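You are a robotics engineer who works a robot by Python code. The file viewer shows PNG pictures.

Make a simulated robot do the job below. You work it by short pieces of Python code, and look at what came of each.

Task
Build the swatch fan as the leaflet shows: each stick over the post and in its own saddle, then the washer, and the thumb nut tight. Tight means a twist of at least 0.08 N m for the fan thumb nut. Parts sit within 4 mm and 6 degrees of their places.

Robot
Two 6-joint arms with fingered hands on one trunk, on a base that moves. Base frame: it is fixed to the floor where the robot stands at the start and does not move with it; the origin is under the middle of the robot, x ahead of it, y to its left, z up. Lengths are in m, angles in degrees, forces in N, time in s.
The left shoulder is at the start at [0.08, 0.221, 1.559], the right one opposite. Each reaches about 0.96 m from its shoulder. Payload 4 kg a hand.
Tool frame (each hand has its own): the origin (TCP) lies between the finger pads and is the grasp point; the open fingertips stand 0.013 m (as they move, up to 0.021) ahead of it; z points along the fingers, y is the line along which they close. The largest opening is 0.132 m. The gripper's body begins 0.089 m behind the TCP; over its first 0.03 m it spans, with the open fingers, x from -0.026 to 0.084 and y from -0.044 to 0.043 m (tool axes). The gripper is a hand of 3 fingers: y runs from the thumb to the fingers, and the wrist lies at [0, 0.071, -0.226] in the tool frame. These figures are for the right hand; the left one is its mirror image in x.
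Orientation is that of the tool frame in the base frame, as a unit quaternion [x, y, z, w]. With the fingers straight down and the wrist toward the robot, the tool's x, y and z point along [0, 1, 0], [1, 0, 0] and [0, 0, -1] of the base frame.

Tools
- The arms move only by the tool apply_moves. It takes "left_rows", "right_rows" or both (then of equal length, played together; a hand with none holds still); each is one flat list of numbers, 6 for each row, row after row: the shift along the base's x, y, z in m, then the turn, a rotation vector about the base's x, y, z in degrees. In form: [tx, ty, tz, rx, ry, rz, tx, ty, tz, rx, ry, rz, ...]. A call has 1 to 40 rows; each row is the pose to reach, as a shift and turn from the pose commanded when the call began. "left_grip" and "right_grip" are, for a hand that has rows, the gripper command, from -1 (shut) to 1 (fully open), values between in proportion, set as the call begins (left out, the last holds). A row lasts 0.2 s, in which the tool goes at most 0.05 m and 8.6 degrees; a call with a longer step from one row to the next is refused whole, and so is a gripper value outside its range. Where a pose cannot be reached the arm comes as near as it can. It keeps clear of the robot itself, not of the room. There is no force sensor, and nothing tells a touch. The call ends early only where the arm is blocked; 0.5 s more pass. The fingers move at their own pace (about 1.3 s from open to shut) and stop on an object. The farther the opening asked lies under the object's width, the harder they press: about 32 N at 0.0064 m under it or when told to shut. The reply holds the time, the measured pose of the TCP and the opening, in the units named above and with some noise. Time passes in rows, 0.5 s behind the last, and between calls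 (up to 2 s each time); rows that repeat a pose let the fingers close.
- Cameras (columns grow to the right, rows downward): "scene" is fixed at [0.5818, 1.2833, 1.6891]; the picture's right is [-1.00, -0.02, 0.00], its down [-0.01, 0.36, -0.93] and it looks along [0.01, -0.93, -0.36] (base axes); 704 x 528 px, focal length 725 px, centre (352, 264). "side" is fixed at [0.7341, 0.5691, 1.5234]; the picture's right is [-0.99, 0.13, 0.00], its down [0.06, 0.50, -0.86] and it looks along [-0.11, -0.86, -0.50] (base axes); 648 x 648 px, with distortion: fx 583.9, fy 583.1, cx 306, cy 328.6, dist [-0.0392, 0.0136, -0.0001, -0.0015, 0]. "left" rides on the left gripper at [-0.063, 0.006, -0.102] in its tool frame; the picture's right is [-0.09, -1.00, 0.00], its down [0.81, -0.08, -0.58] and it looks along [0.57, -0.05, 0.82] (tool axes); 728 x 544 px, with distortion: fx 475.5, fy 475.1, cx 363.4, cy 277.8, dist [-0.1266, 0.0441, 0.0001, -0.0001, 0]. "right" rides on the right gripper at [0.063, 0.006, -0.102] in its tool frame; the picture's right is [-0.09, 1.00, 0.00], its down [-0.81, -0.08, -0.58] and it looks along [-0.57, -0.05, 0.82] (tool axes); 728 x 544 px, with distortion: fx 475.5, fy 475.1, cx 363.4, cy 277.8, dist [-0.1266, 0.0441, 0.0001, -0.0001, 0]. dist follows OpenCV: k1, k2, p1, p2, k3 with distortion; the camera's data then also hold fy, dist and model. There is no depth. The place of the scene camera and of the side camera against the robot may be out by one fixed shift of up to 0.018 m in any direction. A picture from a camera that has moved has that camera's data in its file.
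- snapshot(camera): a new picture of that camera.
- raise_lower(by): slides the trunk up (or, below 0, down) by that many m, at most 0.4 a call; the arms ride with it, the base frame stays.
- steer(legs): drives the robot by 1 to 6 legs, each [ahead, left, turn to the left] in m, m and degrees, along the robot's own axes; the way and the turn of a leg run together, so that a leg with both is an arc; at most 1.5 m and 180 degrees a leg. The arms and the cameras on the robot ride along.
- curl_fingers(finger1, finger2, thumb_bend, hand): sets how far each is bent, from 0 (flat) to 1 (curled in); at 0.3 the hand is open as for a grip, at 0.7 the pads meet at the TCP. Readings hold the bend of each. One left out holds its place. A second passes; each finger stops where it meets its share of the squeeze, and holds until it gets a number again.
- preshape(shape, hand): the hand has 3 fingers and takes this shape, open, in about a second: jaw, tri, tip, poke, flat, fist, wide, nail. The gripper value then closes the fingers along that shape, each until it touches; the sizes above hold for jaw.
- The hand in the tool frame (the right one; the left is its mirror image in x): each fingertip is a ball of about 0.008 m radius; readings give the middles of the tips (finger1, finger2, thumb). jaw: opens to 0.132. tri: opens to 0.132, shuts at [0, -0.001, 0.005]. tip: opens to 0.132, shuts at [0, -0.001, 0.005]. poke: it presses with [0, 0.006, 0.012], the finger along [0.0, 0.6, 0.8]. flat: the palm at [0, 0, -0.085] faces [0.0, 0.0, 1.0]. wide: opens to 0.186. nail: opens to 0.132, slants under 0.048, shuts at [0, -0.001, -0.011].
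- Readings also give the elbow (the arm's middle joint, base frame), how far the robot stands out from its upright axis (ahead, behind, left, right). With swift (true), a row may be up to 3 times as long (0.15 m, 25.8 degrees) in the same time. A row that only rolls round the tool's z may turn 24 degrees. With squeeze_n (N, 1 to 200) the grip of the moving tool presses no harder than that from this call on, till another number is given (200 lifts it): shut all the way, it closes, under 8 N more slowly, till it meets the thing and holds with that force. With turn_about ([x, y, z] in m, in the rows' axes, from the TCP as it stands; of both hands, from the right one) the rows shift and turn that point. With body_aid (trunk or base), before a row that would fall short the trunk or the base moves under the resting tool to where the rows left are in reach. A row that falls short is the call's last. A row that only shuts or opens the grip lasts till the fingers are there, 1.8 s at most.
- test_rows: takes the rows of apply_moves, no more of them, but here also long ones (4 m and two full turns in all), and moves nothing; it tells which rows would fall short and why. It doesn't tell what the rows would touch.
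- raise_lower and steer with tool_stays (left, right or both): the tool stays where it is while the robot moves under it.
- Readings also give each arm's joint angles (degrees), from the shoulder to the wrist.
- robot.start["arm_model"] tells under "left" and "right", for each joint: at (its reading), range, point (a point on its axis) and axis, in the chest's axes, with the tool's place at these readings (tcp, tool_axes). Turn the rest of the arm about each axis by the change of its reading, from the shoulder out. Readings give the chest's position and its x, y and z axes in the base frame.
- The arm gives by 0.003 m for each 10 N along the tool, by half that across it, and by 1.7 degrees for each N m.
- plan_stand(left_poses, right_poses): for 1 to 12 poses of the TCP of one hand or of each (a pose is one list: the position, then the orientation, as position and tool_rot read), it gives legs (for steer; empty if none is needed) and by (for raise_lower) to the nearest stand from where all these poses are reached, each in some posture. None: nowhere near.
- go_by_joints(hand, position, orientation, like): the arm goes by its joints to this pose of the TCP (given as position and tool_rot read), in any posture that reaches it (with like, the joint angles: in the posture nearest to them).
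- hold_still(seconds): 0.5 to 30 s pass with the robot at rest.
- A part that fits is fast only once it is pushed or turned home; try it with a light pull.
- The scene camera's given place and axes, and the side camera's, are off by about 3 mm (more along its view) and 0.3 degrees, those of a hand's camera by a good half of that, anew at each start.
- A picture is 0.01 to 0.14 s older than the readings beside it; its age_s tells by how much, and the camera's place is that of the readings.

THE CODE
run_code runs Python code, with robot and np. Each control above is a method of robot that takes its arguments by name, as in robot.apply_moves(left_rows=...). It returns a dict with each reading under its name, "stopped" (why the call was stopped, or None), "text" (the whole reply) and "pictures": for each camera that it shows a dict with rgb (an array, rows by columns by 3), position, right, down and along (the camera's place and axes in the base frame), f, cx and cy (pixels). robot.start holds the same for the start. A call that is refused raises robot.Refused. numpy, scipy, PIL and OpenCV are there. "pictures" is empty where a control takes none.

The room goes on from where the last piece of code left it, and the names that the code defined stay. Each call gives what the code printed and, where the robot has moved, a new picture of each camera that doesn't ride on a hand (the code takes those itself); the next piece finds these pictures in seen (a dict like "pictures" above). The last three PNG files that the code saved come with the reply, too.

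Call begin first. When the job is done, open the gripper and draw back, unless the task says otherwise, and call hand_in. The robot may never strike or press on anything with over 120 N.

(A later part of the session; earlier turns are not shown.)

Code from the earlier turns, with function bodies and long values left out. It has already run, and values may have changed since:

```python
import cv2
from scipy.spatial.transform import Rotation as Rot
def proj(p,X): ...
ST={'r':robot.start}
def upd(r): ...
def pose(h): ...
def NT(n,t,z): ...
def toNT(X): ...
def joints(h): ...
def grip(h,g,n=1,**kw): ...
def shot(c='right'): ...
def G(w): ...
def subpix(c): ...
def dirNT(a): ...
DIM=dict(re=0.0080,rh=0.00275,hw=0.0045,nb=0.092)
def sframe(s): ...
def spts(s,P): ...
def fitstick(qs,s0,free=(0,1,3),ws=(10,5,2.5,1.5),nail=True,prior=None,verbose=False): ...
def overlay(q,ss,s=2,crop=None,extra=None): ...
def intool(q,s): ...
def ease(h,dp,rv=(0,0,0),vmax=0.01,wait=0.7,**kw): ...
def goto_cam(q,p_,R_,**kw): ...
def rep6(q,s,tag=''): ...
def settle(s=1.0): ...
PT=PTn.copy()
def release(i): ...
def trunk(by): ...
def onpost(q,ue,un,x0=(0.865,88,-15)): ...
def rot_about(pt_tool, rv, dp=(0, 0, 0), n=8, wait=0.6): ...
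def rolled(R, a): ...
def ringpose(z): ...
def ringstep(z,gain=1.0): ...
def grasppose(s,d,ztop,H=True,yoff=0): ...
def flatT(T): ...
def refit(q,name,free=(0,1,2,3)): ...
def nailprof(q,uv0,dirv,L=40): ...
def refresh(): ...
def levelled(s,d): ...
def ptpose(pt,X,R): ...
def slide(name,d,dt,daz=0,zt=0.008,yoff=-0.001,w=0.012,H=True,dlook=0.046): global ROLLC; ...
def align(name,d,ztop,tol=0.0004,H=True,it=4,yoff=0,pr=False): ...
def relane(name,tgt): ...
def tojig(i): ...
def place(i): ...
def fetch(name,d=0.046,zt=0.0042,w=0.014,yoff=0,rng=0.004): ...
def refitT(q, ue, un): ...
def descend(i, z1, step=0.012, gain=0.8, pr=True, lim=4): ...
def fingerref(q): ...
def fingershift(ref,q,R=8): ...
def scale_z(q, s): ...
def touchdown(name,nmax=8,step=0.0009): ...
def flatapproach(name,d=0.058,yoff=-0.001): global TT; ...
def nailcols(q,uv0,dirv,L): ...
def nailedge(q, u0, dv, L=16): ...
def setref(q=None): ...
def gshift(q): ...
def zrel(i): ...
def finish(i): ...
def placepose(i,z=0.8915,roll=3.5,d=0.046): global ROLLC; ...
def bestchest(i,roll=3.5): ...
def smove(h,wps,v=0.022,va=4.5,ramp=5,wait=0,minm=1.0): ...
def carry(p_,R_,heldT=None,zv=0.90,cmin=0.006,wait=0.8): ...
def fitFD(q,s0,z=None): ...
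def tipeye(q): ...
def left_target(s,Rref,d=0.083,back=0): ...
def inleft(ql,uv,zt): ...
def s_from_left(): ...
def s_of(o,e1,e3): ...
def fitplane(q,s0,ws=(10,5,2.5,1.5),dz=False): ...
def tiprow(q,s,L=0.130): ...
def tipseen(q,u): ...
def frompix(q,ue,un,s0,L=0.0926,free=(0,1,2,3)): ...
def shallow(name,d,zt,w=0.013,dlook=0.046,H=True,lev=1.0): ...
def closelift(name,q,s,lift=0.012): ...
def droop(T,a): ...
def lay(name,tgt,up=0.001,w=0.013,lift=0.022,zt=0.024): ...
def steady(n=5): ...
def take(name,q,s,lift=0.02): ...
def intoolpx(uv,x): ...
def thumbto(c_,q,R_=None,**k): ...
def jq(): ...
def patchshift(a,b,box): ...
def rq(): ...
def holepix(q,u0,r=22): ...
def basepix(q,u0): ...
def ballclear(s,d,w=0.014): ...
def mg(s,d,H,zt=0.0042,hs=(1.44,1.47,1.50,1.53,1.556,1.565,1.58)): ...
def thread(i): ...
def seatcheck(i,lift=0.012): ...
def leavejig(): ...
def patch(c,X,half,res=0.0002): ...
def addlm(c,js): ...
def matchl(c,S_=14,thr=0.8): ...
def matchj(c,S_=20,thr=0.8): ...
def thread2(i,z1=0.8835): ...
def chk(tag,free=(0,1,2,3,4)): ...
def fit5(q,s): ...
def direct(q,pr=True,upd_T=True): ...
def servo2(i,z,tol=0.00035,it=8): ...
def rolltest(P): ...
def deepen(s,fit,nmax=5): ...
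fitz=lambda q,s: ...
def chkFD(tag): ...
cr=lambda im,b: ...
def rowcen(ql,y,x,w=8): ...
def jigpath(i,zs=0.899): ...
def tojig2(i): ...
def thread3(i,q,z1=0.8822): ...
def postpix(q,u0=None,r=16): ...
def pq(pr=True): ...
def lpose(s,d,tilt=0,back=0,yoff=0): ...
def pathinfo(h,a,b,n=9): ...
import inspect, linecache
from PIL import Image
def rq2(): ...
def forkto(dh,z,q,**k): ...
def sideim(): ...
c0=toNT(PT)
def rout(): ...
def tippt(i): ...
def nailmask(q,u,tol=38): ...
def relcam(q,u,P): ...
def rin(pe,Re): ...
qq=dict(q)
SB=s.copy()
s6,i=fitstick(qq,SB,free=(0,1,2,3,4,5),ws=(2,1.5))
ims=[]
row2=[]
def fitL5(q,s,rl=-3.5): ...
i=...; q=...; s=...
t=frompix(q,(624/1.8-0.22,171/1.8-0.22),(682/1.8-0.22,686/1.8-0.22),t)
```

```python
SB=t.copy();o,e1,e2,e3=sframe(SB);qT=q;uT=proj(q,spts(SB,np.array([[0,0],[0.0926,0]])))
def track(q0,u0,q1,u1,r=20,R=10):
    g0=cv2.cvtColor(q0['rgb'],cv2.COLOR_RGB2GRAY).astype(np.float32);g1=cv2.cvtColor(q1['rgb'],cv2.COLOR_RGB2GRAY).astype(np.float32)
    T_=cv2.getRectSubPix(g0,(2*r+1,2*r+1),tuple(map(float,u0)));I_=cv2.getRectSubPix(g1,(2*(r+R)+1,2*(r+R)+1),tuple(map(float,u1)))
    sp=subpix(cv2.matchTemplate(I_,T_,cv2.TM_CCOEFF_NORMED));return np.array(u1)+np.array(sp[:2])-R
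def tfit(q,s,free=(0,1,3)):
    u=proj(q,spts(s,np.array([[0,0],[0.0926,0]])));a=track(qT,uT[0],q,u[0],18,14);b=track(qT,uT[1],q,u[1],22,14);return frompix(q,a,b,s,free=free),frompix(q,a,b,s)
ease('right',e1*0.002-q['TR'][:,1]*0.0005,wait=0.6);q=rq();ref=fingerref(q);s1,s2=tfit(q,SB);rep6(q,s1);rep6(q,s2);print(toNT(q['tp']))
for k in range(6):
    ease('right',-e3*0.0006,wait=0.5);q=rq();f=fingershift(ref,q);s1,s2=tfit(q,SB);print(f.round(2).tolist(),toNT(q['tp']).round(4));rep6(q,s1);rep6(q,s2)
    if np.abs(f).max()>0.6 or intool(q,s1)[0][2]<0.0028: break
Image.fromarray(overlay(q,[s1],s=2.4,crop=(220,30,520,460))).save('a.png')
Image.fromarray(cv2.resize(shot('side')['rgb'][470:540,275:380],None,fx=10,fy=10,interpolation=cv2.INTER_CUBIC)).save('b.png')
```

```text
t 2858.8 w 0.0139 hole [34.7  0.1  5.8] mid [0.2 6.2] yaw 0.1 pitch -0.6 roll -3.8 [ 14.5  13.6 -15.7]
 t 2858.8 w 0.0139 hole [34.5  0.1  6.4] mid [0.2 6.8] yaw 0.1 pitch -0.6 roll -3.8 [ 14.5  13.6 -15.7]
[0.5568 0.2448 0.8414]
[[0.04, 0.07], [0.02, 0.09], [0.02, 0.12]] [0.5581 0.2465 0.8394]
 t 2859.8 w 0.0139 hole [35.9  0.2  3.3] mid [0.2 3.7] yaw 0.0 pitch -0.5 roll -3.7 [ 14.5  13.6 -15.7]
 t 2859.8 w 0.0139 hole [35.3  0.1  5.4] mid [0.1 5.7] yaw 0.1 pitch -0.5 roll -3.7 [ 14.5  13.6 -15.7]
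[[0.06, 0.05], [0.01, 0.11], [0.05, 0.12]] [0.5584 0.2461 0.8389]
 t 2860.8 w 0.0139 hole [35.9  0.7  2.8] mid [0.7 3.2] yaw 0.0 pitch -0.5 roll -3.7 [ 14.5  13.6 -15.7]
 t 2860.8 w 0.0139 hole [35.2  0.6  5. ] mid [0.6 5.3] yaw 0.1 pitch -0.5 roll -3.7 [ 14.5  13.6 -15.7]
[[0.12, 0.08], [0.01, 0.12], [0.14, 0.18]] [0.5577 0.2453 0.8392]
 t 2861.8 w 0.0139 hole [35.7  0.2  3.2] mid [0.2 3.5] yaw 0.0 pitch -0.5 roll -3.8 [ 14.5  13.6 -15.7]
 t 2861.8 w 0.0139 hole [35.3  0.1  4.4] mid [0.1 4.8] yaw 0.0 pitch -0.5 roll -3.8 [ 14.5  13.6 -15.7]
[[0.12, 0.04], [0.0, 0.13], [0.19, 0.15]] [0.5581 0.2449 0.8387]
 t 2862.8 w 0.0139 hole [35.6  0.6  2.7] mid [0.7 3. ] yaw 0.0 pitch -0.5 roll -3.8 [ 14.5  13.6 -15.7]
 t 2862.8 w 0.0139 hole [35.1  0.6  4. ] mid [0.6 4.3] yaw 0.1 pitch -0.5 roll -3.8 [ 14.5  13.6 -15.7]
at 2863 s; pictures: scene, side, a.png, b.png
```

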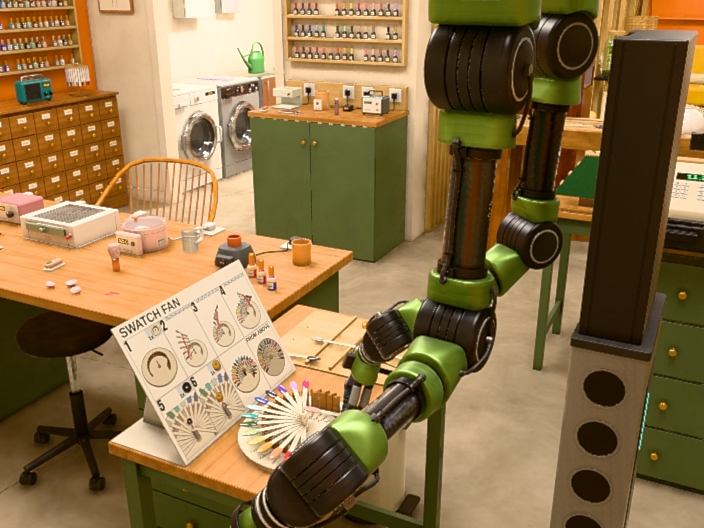

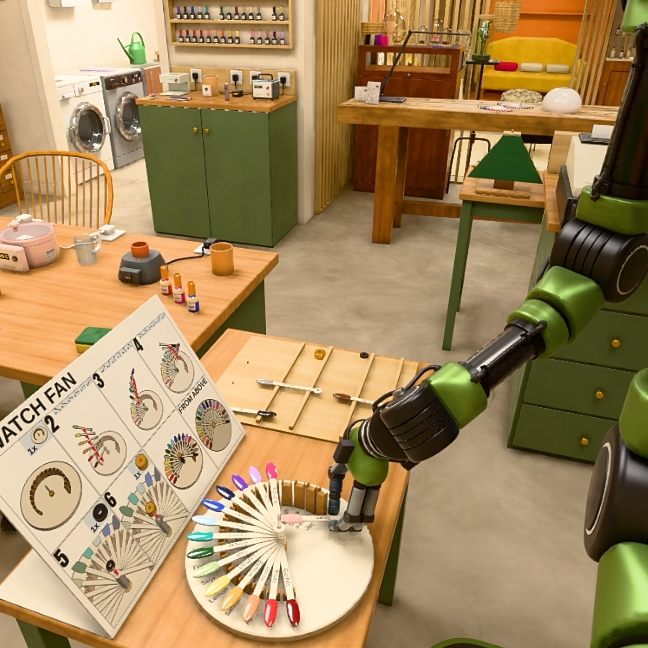

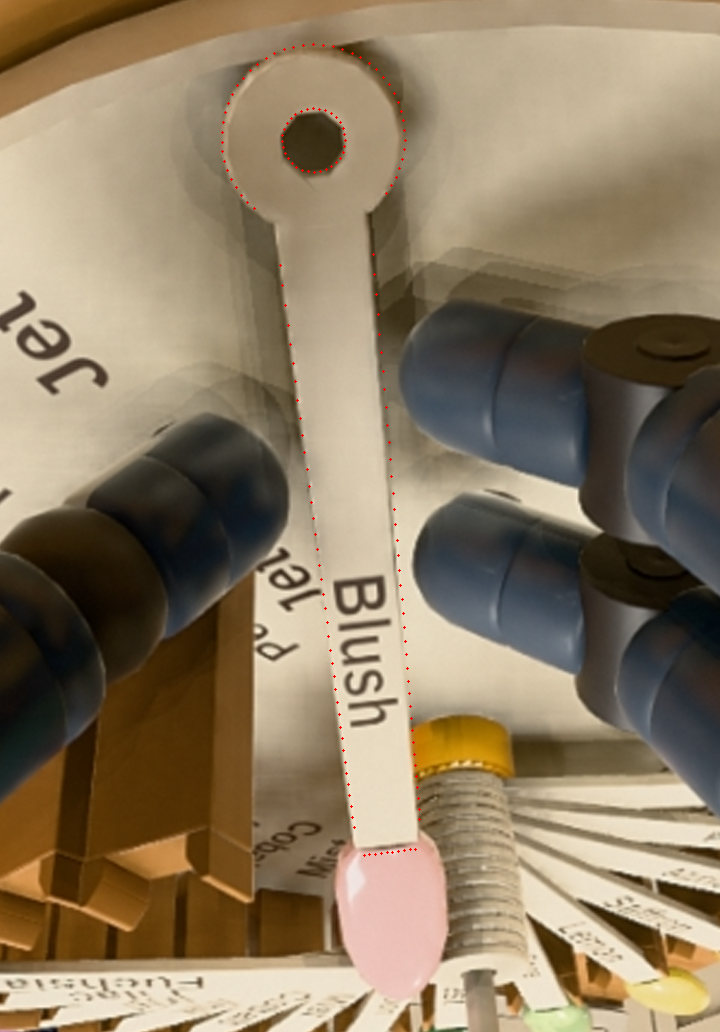

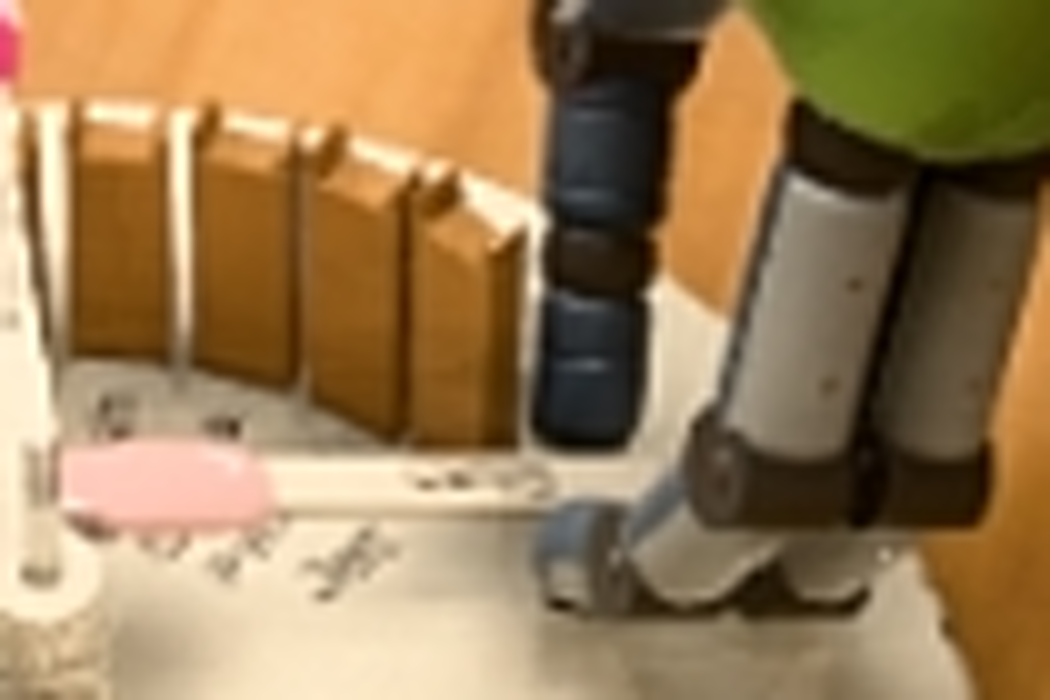

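```python
def eyed(q,u,r0=37):
    B=cv2.cvtColor(q['rgb'],cv2.COLOR_RGB2GRAY).astype(float);return None
for k in range(4):
    ease('right',-e3*0.0006-e1*0.0001,wait=0.5);q=rq();f=fingershift(ref,q);s1,s2=tfit(q,SB);print(f.round(2).tolist(),toNT(q['tp']).round(4),proj(q,spts(s2,np.array([[0,0],[0.0926,0]]))).round(1).tolist());rep6(q,s2)
    if np.abs(f).max()>0.6: break
Image.fromarray(overlay(q,[s2],s=2.4,crop=(220,30,520,460))).save('a.png')
```

```text
[[0.17, 0.05], [0.02, 0.16], [0.32, 0.26]] [0.5578 0.2453 0.837 ] [[350.5, 92.7], [381.9, 385.3]]
 t 2864.3 w 0.0139 hole [34.5  0.5  3.5] mid [0.6 3.8] yaw 0.1 pitch -0.5 roll -3.7 [ 14.5  13.6 -15.7]
[[0.2, 0.05], [-0.01, 0.17], [0.06, 0.07]] [0.5585 0.2461 0.8365] [[348.2, 93.5], [380.4, 386.9]]
 t 2865.3 w 0.0139 hole [34.6  0.1  2.5] mid [0.1 2.9] yaw 0.0 pitch -0.6 roll -3.8 [ 14.5  13.6 -15.7]
[[0.22, 0.03], [-0.01, 0.19], [0.04, 0.05]] [0.5587 0.246  0.8365] [[350.4, 94.4], [382.1, 388.1]]
 t 2866.3 w 0.0139 hole [34.4  0.5  2. ] mid [0.6 2.4] yaw 0.1 pitch -0.7 roll -3.8 [ 14.5  13.6 -15.7]
Traceback (most recent call last):
  File "code402", line 4, in <module>
    ease('right',-e3*0.0006-e1*0.0001,wait=0.5);q=rq();f=fingershift(ref,q);s1,s2=tfit(q,SB);print(f.round(2).tolist(),toNT(q['tp']).round(4),proj(q,spts(s2,np.array([[0,0],[0.0926,0]]))).round(1).tolist());rep6(q,s2)
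                                                                                  ~~~~^^^^^^
  File "code401", line 7, in tfit
    u=proj(q,spts(s,np.array([[0,0],[0.0926,0]])));a=track(qT,uT[0],q,u[0],18,14);b=track(qT,uT[1],q,u[1],22,14);return frompix(q,a,b,s,free=free),frompix(q,a,b,s)
                                                                                    ~~~~~^^^^^^^^^^^^^^^^^^^^^^^
  File "code401", line 5, in track
    sp=subpix(cv2.matchTemplate(I_,T_,cv2.TM_CCOEFF_NORMED));return np.array(u1)+np.array(sp[:2])-R
                                                                                          ~~^^^^
TypeError: 'NoneType' object is not subscriptable
at 2868 s; pictures: scene, side
```

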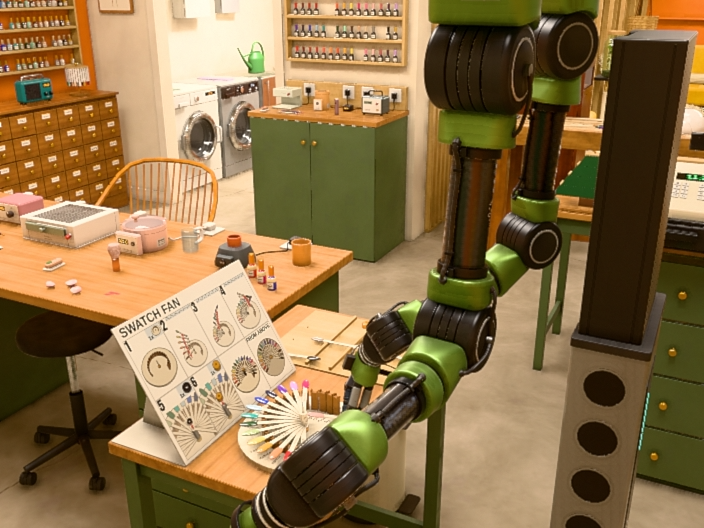

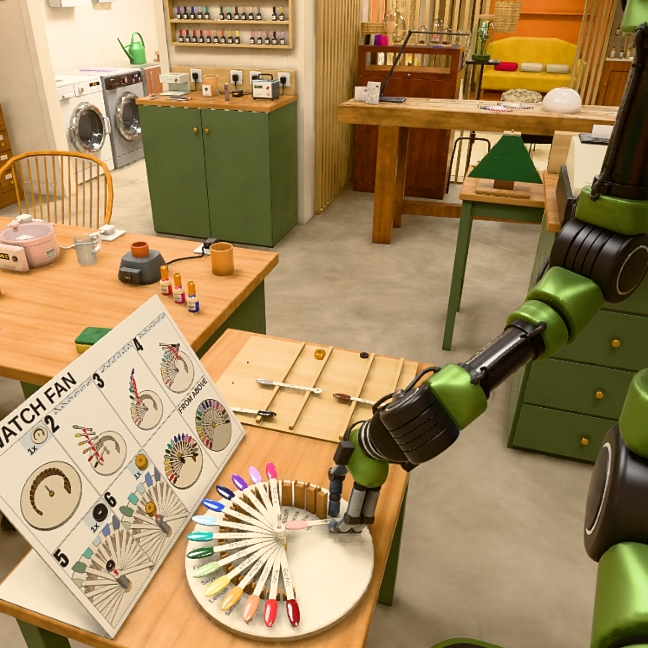

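```python
q=rq();print(toNT(q['tp']),fingershift(ref,q).round(2).tolist(),ST['r']['right_fingertips'])
Image.fromarray(overlay(q,[s2],s=1.8)).save('a.png')
Image.fromarray(cv2.resize(shot('side')['rgb'][480:560,275:390],None,fx=10,fy=10,interpolation=cv2.INTER_CUBIC)).save('b.png')
```

```text
[0.5586 0.2465 0.836 ] [[0.21, 0.03], [-0.0, 0.22], [0.15, 0.13]] [[0.012, 0.0145, 0.0042], [-0.0123, 0.0136, 0.0045], [0.0004, -0.0157, 0.0045]]
at 2868 s; pictures: a.png, b.png
```

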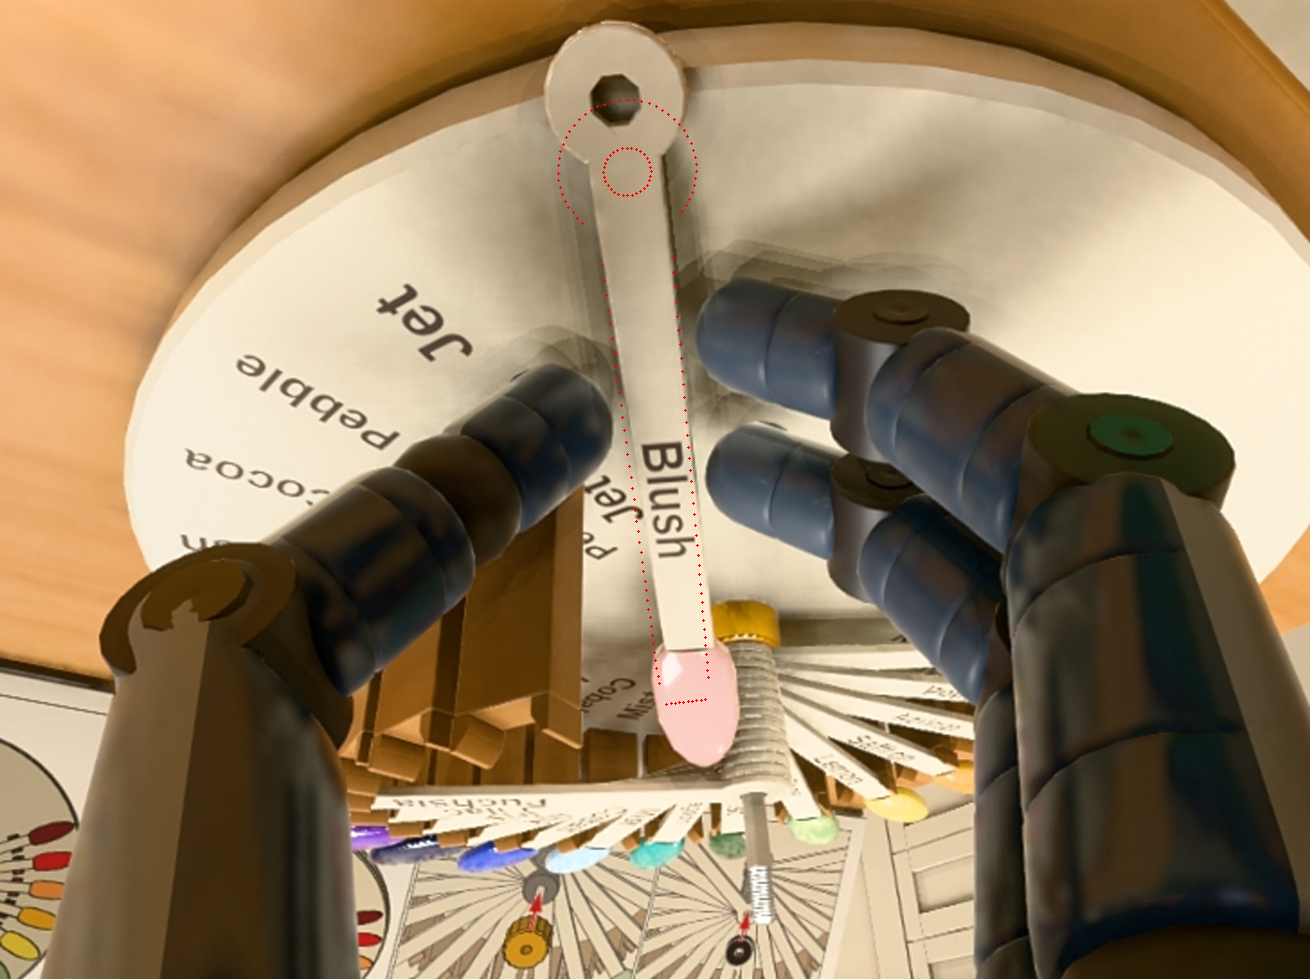

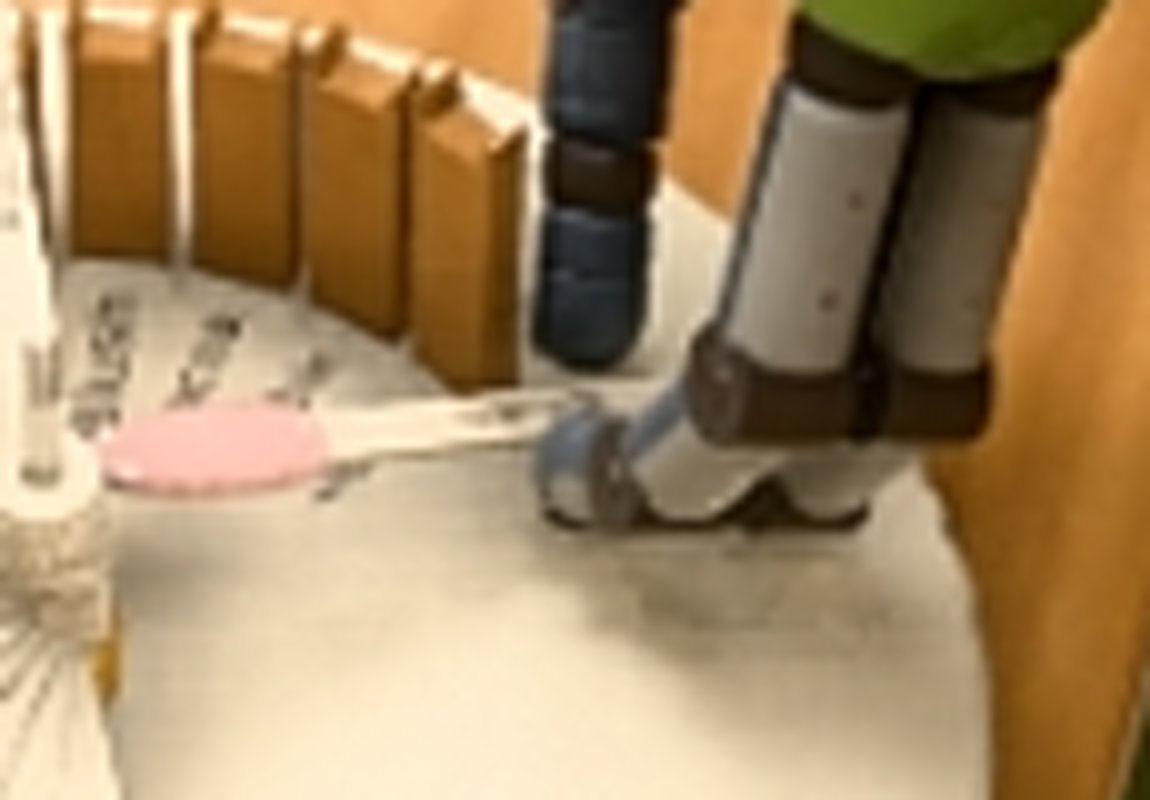

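```python
s0=np.array([0.526,0.222,0.821,38,13.5,0.])
for pt in(10,12,14,16,18):
    s0[4]=pt;t=frompix(q,(615/1.8-0.22,100/1.8-0.22),(686/1.8-0.22,649/1.8-0.22),s0);u=proj(q,spts(t,np.array([[0,-DIM['re']],[0,DIM['re']],[0.1305,0]])))*1.8+0.4
    P_=toNT(spts(t,np.array([[0.1305,0]]))[0]);print(pt,t.round(4),'eye dia %.1f'%np.linalg.norm(u[1]-u[0]),'tip',u[2].round(0),P_.round(4),'r',np.hypot(*(P_[:2]-c0[:2])).round(4))
s0[4]=14;t=frompix(q,(615/1.8-0.22,100/1.8-0.22),(686/1.8-0.22,649/1.8-0.22),s0)
ims=[]
for rl in(-5,5,15):
    t[5]=rl;ims.append(np.vstack([overlay(q,[t],s=5,crop=(295,5,390,105)),overlay(q,[t],s=5,crop=(335,335,430,435))]))
Image.fromarray(np.hstack(ims)).save('a.png');rep6(q,t)
```

```text
10 [ 0.522   0.2197  0.831  37.0739 10.      0.    ] eye dia 161.4 tip [700. 756.] [0.6246 0.2972 0.8536] r 0.0125
12 [ 0.5238  0.2208  0.8271 37.1906 12.      0.    ] eye dia 154.1 tip [700. 761.] [0.6255 0.2979 0.8542] r 0.0117
14 [ 0.5256  0.2218  0.8233 37.3089 14.      0.    ] eye dia 147.5 tip [701. 766.] [0.6263 0.2986 0.8549] r 0.0111
16 [ 0.5273  0.2228  0.8196 37.4294 16.      0.    ] eye dia 141.7 tip [702. 770.] [0.6269 0.2991 0.8556] r 0.0106
18 [ 0.529   0.2238  0.8161 37.5523 18.      0.    ] eye dia 136.4 tip [702. 775.] [0.6274 0.2994 0.8564] r 0.0103
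 t 2867.4 w 0.0139 hole [43.1 -0.2 -1.5] mid [0.4 2.4] yaw 0.8 pitch -5.1 roll 14.8 [ 14.5  13.6 -15.7]
at 2868 s; pictures: a.png
```

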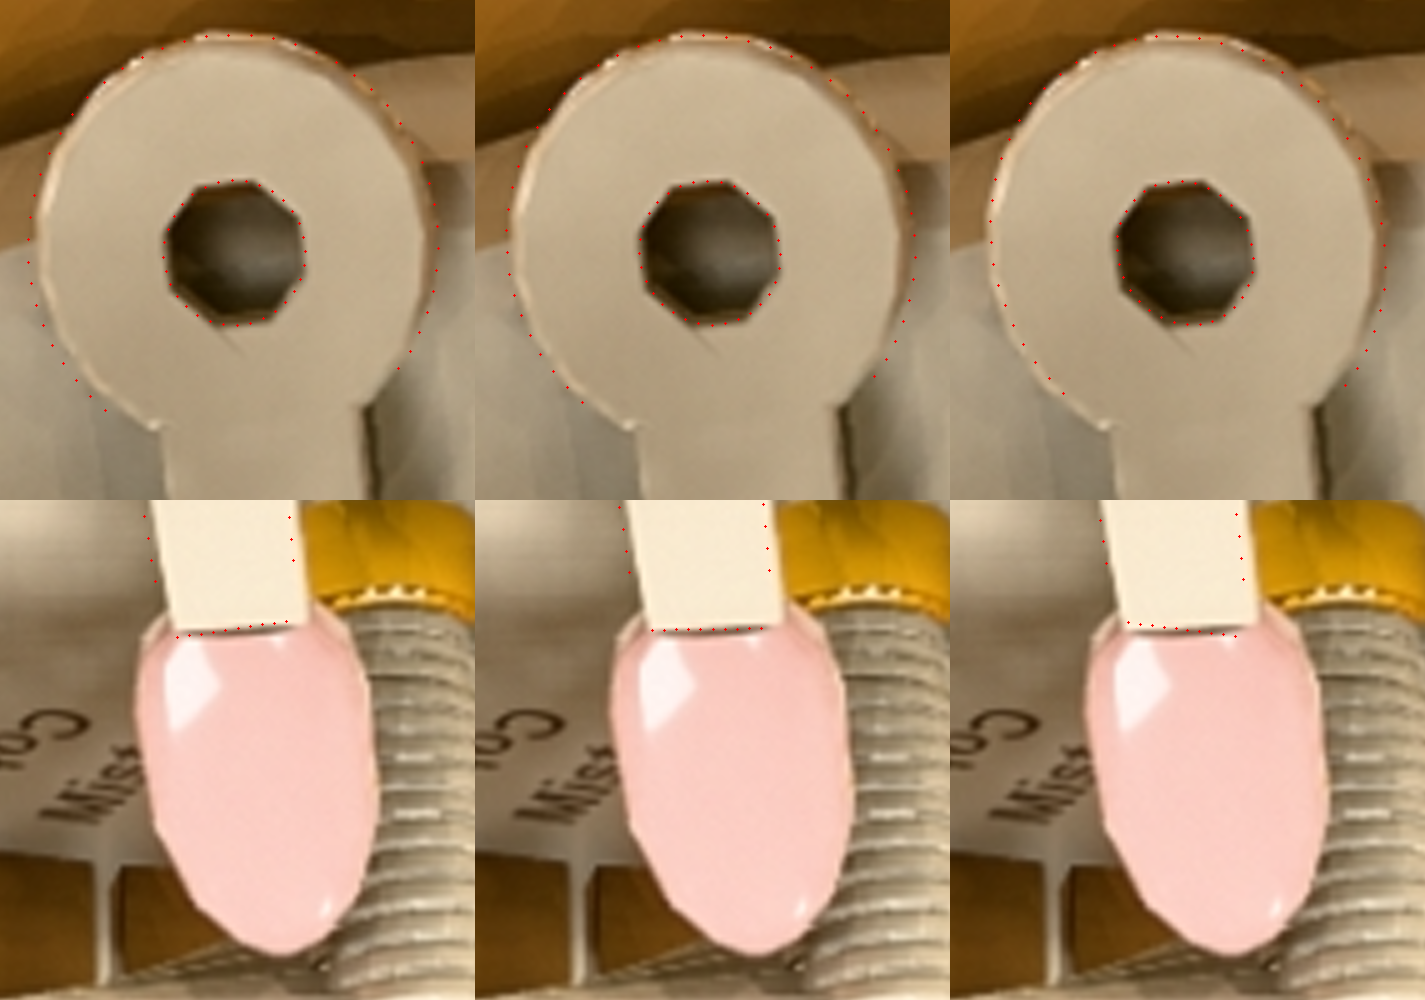

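```python
s0[4]=15.0;s0[5]=3;SB=frompix(q,(615/1.8-0.22,100/1.8-0.22),(688.5/1.8-0.22,649/1.8-0.22),s0);print(SB);rep6(q,SB)
qT=q;uT=proj(q,spts(SB,np.array([[0,0],[0.0926,0]])))
p_,R_=grasppose(SB,0.0418,0.0042);print(q['TR'].T@(p_-q['tp'])*1000,np.degrees((Rot.from_matrix(q['TR']).inv()*R_).as_rotvec()))
goto_cam(q,p_,R_,vmax=0.002);q=rq();print(fingershift(ref,q).round(2).tolist())
Image.fromarray(overlay(q,[SB],s=2.4,crop=(220,0,520,460))).save('a.png')
s1,s2=tfit(q,SB);rep6(q,s1);rep6(q,s2)
```

```text
[ 0.5264  0.2223  0.8215 37.6513 15.      3.    ]
 t 2867.4 w 0.0139 hole [42.8 -0.3  0.6] mid [0.5 3.6] yaw 1.1 pitch -4.1 roll 3.0 [ 14.5  13.6 -15.7]
[ 0.7686  0.2496 -0.6661] [-6.4883  4.1215 -0.8693]
[[0.41, 0.18], [0.22, 0.14], [-0.05, 0.07]]
Traceback (most recent call last):
  File "code405", line 6, in <module>
    s1,s2=tfit(q,SB);rep6(q,s1);rep6(q,s2)
          ~~~~^^^^^^
  File "code401", line 7, in tfit
    u=proj(q,spts(s,np.array([[0,0],[0.0926,0]])));a=track(qT,uT[0],q,u[0],18,14);b=track(qT,uT[1],q,u[1],22,14);return frompix(q,a,b,s,free=free),frompix(q,a,b,s)
                                                     ~~~~~^^^^^^^^^^^^^^^^^^^^^^^
  File "code401", line 5, in track
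    sp=subpix(cv2.matchTemplate(I_,T_,cv2.TM_CCOEFF_NORMED));return np.array(u1)+np.array(sp[:2])-R
                                                                                          ~~^^^^
TypeError: 'NoneType' object is not subscriptable
at 2869 s; pictures: scene, side, a.png
```

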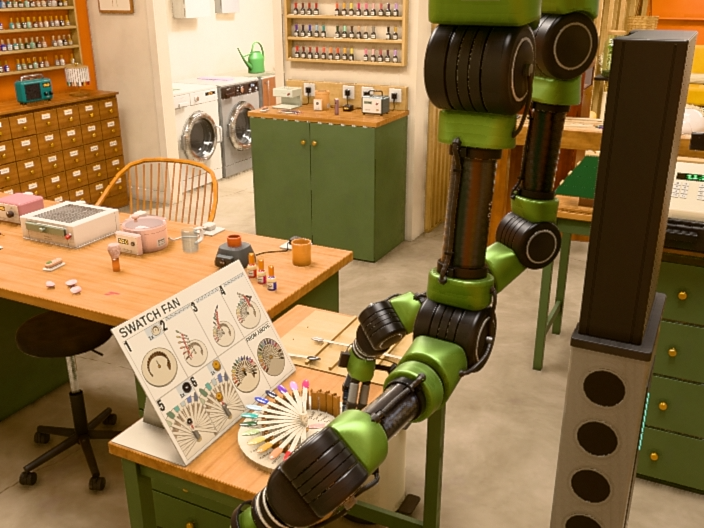

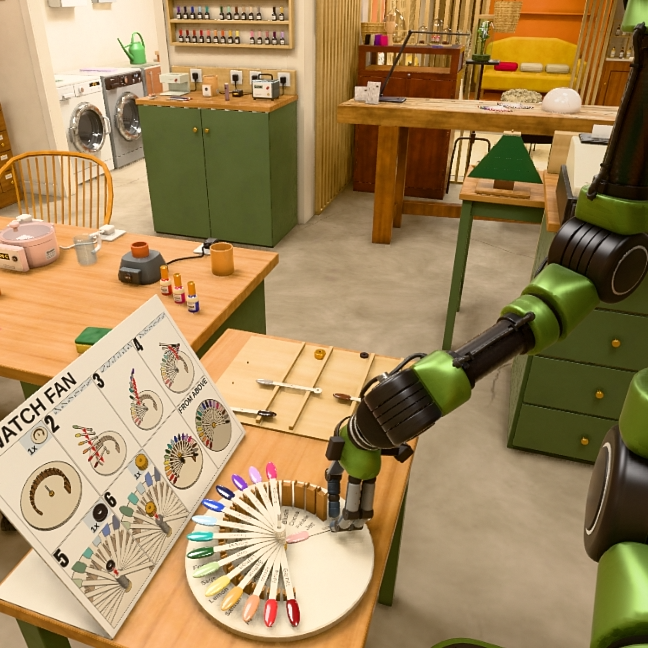

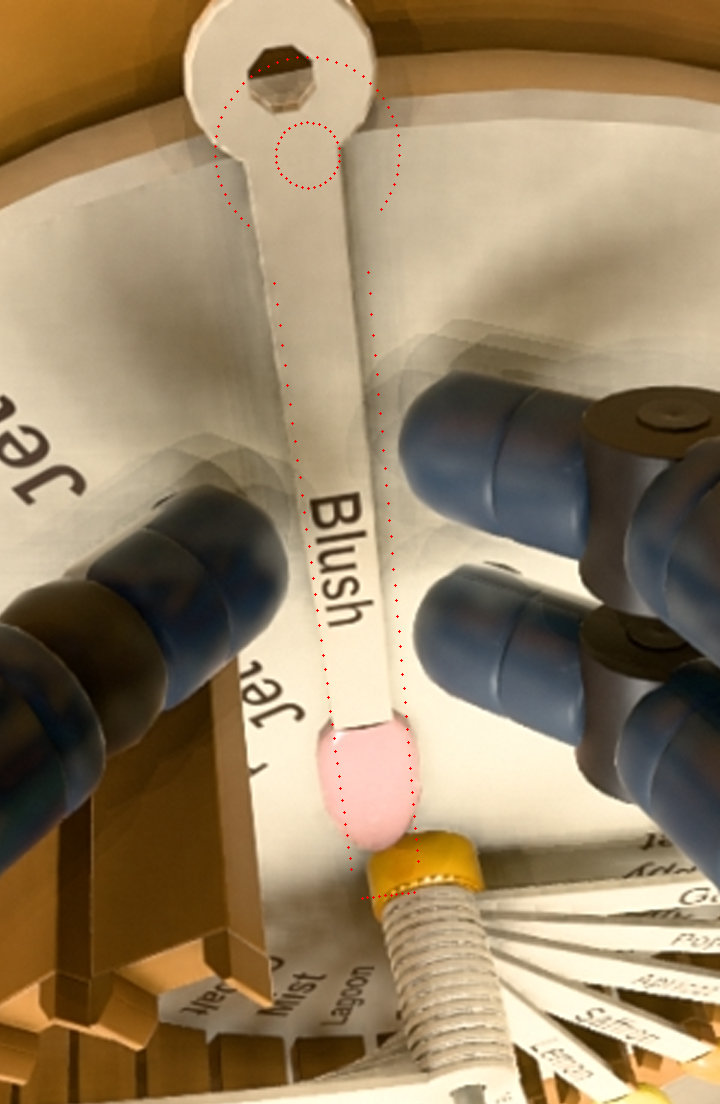

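```python
p0,R0=pose('right');ease('right',-R0.apply([0,0,0.012]),vmax=0.006,wait=0.5)
q=rq();Image.fromarray(overlay(q,[],s=1.8)).save('a.png')
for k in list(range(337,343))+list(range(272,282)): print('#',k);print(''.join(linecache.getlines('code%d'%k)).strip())
```

```text
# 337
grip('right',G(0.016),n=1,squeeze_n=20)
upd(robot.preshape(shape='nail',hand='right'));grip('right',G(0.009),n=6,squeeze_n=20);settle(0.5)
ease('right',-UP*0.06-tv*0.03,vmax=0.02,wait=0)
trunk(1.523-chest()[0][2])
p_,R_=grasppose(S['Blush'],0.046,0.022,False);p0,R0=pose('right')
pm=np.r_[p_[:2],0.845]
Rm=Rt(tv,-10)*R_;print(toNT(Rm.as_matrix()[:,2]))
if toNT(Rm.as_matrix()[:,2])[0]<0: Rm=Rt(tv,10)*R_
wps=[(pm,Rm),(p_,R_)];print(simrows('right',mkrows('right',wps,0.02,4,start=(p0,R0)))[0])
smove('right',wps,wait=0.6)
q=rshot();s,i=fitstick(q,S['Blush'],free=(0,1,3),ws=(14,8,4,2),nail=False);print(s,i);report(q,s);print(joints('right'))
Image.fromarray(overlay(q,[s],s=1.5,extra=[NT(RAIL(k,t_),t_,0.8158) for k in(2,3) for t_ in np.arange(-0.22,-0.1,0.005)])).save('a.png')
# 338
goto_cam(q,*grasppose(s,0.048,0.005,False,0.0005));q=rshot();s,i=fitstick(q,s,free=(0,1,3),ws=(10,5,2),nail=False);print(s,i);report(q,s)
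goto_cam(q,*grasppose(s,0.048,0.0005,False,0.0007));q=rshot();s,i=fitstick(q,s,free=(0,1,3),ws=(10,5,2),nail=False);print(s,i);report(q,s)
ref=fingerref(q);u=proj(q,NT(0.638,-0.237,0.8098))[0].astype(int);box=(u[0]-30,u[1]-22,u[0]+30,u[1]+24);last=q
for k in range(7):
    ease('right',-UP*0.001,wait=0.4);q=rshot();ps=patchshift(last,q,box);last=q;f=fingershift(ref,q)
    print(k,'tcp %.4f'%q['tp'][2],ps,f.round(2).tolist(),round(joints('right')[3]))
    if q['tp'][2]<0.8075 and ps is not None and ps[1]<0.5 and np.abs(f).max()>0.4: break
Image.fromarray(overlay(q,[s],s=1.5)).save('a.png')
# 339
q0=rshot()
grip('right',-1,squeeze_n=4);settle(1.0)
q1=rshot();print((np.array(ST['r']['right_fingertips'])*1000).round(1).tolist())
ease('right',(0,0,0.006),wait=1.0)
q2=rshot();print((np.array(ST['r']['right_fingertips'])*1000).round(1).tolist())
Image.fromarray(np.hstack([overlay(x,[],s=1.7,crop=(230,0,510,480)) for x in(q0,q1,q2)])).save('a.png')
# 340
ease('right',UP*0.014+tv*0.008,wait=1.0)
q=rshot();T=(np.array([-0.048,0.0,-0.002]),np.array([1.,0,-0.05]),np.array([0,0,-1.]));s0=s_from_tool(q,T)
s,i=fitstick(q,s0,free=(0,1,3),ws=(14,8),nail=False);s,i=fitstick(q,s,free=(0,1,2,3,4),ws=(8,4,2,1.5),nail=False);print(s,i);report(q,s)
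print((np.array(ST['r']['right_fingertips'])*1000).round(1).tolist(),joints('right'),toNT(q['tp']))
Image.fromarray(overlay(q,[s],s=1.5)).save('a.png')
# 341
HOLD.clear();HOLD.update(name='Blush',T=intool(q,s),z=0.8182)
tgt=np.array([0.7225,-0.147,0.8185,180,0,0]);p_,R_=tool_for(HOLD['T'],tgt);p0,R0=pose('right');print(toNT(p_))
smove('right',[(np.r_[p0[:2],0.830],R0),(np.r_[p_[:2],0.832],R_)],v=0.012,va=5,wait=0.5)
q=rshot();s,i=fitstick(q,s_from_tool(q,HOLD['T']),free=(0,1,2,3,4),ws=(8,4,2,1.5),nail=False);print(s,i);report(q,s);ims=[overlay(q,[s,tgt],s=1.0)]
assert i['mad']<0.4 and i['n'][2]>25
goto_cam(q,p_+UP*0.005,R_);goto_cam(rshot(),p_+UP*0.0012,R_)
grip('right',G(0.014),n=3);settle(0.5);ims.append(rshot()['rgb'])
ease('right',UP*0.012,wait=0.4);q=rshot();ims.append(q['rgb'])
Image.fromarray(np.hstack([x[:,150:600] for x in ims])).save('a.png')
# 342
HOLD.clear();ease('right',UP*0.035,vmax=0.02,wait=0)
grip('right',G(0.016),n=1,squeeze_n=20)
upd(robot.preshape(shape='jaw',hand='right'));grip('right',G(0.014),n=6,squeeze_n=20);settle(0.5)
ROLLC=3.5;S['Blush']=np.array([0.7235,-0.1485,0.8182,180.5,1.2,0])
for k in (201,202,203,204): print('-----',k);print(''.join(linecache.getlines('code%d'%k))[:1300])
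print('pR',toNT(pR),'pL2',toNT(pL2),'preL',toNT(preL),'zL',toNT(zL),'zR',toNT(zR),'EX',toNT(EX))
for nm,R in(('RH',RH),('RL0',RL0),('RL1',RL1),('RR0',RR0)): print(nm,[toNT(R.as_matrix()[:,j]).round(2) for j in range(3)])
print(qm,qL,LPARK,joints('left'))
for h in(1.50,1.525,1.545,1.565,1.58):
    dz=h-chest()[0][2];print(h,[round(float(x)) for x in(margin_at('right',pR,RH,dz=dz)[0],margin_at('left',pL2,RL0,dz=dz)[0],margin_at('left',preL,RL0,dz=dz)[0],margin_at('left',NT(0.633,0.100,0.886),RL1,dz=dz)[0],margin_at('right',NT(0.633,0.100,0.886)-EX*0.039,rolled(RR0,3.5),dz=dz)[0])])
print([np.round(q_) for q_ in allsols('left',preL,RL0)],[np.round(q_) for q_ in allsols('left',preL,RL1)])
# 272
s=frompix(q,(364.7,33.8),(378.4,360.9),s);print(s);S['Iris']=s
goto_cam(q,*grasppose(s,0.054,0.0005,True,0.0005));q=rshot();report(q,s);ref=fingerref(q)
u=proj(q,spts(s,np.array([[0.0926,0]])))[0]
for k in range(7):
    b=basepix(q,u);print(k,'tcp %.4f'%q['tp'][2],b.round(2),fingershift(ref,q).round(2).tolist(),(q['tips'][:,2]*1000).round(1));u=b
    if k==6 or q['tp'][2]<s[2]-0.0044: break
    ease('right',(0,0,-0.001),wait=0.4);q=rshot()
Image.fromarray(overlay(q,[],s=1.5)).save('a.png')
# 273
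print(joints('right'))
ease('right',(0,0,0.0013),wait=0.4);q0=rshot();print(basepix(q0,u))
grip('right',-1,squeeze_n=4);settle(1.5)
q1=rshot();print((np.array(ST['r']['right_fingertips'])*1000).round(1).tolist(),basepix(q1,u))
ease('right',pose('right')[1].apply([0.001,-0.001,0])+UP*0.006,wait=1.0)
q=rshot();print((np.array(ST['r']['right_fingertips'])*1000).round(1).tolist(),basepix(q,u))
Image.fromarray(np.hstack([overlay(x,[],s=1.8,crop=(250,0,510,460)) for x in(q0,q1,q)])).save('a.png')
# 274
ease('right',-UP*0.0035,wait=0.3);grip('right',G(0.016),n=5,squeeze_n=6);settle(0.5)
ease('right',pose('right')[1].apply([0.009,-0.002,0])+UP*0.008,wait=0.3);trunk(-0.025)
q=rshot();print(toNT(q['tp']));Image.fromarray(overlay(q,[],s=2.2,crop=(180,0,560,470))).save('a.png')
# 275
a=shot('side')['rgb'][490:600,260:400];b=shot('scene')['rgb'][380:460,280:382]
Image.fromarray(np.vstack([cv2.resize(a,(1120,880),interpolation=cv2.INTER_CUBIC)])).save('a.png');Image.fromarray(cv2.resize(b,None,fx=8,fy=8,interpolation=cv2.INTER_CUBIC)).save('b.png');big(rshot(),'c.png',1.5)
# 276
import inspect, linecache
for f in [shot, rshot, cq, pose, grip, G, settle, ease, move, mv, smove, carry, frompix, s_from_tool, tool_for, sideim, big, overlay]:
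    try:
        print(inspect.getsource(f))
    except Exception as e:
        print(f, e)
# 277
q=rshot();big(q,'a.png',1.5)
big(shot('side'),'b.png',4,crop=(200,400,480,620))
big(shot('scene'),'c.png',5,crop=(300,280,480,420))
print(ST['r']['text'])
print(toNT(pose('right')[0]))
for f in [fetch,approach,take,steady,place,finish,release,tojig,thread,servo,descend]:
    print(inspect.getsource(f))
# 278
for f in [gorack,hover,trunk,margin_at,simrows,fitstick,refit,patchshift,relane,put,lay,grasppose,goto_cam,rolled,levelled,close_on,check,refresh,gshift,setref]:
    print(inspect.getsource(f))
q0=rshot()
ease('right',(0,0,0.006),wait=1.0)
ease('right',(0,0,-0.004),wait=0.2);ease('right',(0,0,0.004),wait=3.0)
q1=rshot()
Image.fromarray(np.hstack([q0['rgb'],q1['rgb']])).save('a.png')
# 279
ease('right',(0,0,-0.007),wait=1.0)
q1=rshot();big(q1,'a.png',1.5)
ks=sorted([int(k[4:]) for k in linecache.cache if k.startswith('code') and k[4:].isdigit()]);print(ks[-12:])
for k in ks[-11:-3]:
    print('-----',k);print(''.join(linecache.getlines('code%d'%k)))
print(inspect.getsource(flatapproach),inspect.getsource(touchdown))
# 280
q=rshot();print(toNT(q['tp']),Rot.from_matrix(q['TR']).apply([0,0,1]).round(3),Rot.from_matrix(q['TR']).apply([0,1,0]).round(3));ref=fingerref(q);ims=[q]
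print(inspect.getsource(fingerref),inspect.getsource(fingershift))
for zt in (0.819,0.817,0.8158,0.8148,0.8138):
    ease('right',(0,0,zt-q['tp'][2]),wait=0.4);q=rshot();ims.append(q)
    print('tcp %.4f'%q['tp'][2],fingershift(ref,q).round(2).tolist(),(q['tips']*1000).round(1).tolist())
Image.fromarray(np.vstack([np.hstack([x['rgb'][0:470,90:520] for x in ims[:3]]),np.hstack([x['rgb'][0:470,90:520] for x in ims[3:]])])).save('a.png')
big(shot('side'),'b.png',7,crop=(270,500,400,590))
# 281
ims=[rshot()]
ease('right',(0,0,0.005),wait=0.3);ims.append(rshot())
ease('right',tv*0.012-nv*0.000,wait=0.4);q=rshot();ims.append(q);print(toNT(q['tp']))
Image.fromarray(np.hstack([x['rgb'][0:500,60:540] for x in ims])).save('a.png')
at 2871 s; pictures: scene, side, a.png
```

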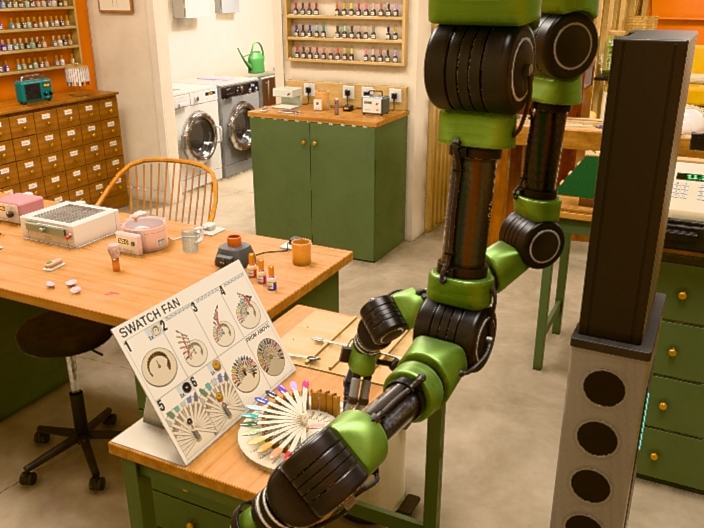

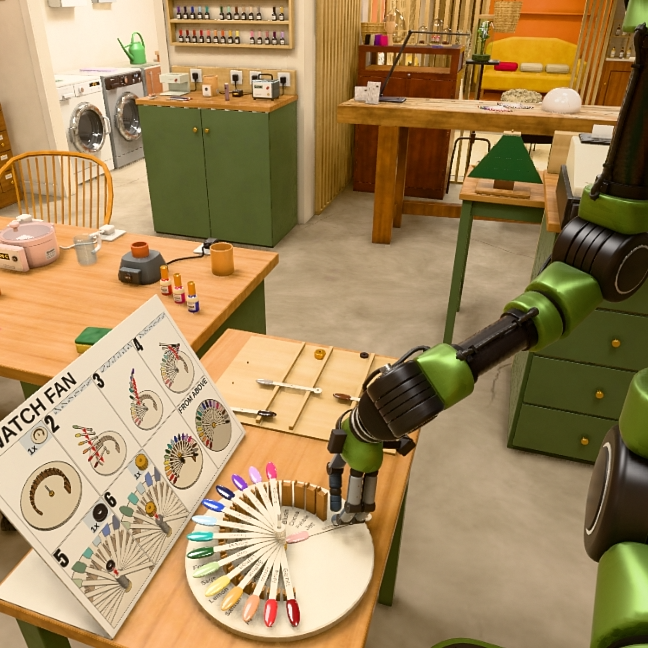

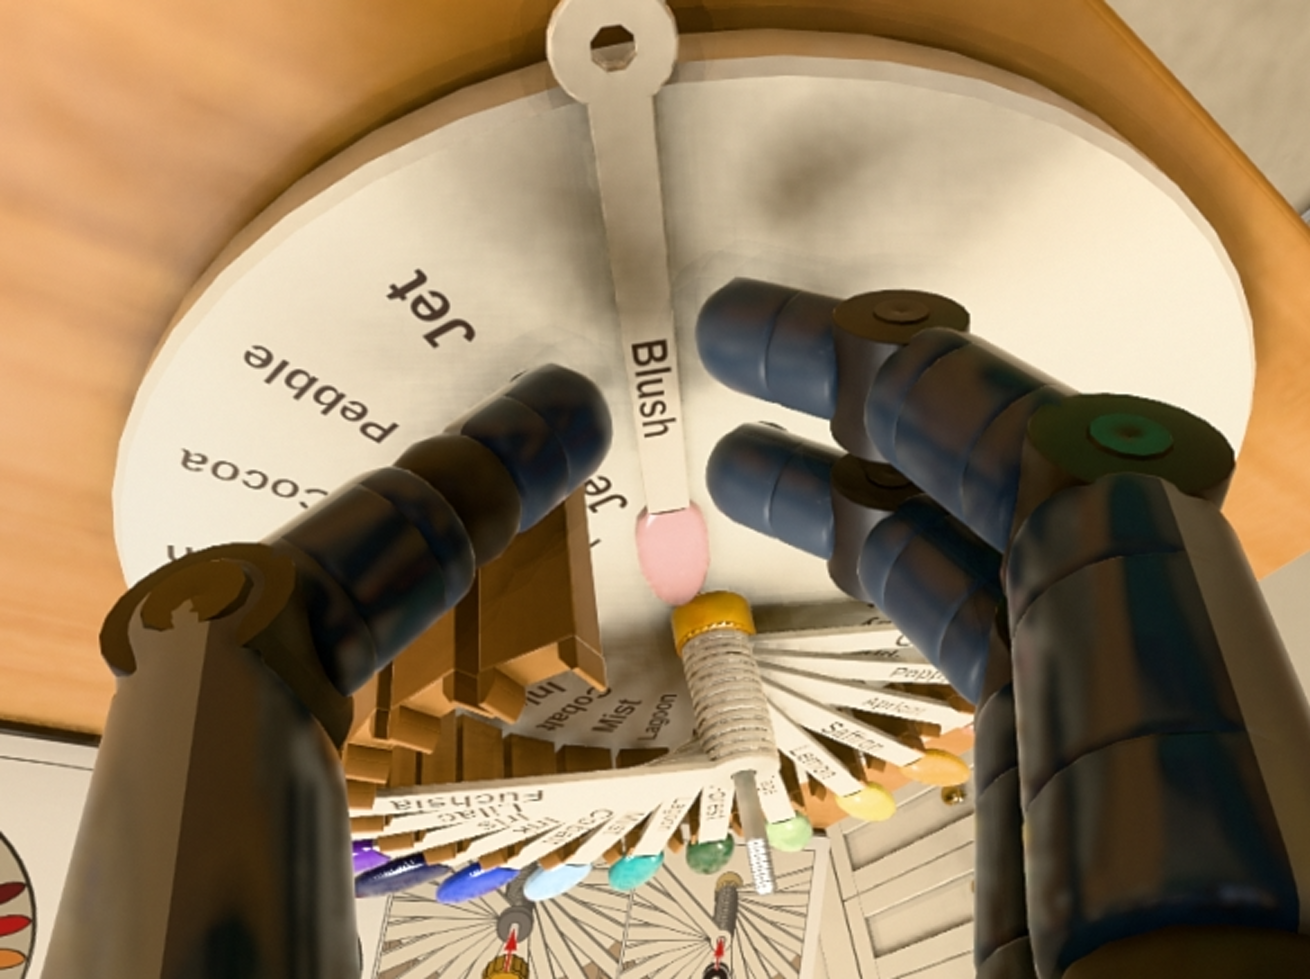

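```python
s0=np.array([0.52,0.218,0.8206,38,0.3,0.]);s=frompix(q,(613/1.8-0.22,48/1.8-0.22),(670/1.8-0.22,511/1.8-0.22),s0,free=(0,1,3));print(s,np.hypot(*(s[:2]-c0[:2])),frompix(q,(613/1.8-0.22,48/1.8-0.22),(670/1.8-0.22,511/1.8-0.22),s0))
SB=s.copy();o,e1,e2,e3=sframe(SB)
for az_ in(-125,-113):
  for r_ in(0.078,0.087):
    P_=NT(c0[0],c0[1],0.82)+dirNT(az_)*r_;print(az_,r_,((P_-o)@np.array([e1,e2,e3]).T*1000).round(1))
ROLLC=0
print([mg(SB,0.033,True,zt) for zt in(-0.004,0.03,0.07)])
p0,R0=pose('right');ph,Rh=grasppose(SB,0.020,0.07)
smove('right',[(p0-R0.apply([0,0,0.03]),R0),(ph,Rh)],wait=0)
grip('right',G(0.016),n=1,squeeze_n=20)
upd(robot.preshape(shape='nail',hand='right'));grip('right',G(0.010),n=6,squeeze_n=20);settle(0.5);print((np.array(ST['r']['right_fingertips'])*1000).round(1).tolist())
goto_cam(rq(),*grasppose(SB,0.030,0.022),vmax=0.012);q=rq();print(joints('right'))
Image.fromarray(overlay(q,[SB],s=1.8,extra=[PT])).save('a.png')
Image.fromarray(cv2.resize(shot('side')['rgb'][460:560,275:390],None,fx=9,fy=9,interpolation=cv2.INTER_CUBIC)).save('b.png')
```

```text
[ 0.5245  0.2185  0.8206 39.1122  0.3     0.    ] 0.13611752567914923 [ 0.5246  0.2186  0.8201 39.1063  0.3     0.    ]
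-125 0.078 [ 60.9 -14.4  -0.9]
-125 0.087 [ 52.3 -16.9  -0.9]
-113 0.078 [ 67.  -29.6  -1. ]
-113 0.087 [ 59.  -33.8  -0.9]
[[17, 21, 25, 29, 33, 35, 37], [13, 16, 20, 24, 28, 29, 32], [8, 11, 15, 19, 22, 24, 26]]
[[12.8, 13.0, -10.7], [-11.9, 13.6, -10.5], [0.2, -13.9, -12.0]]
[-49.7   4.1   0.   69.  -40.  -83.5 -70.8]
at 2882 s; pictures: scene, side, a.png, b.png
```

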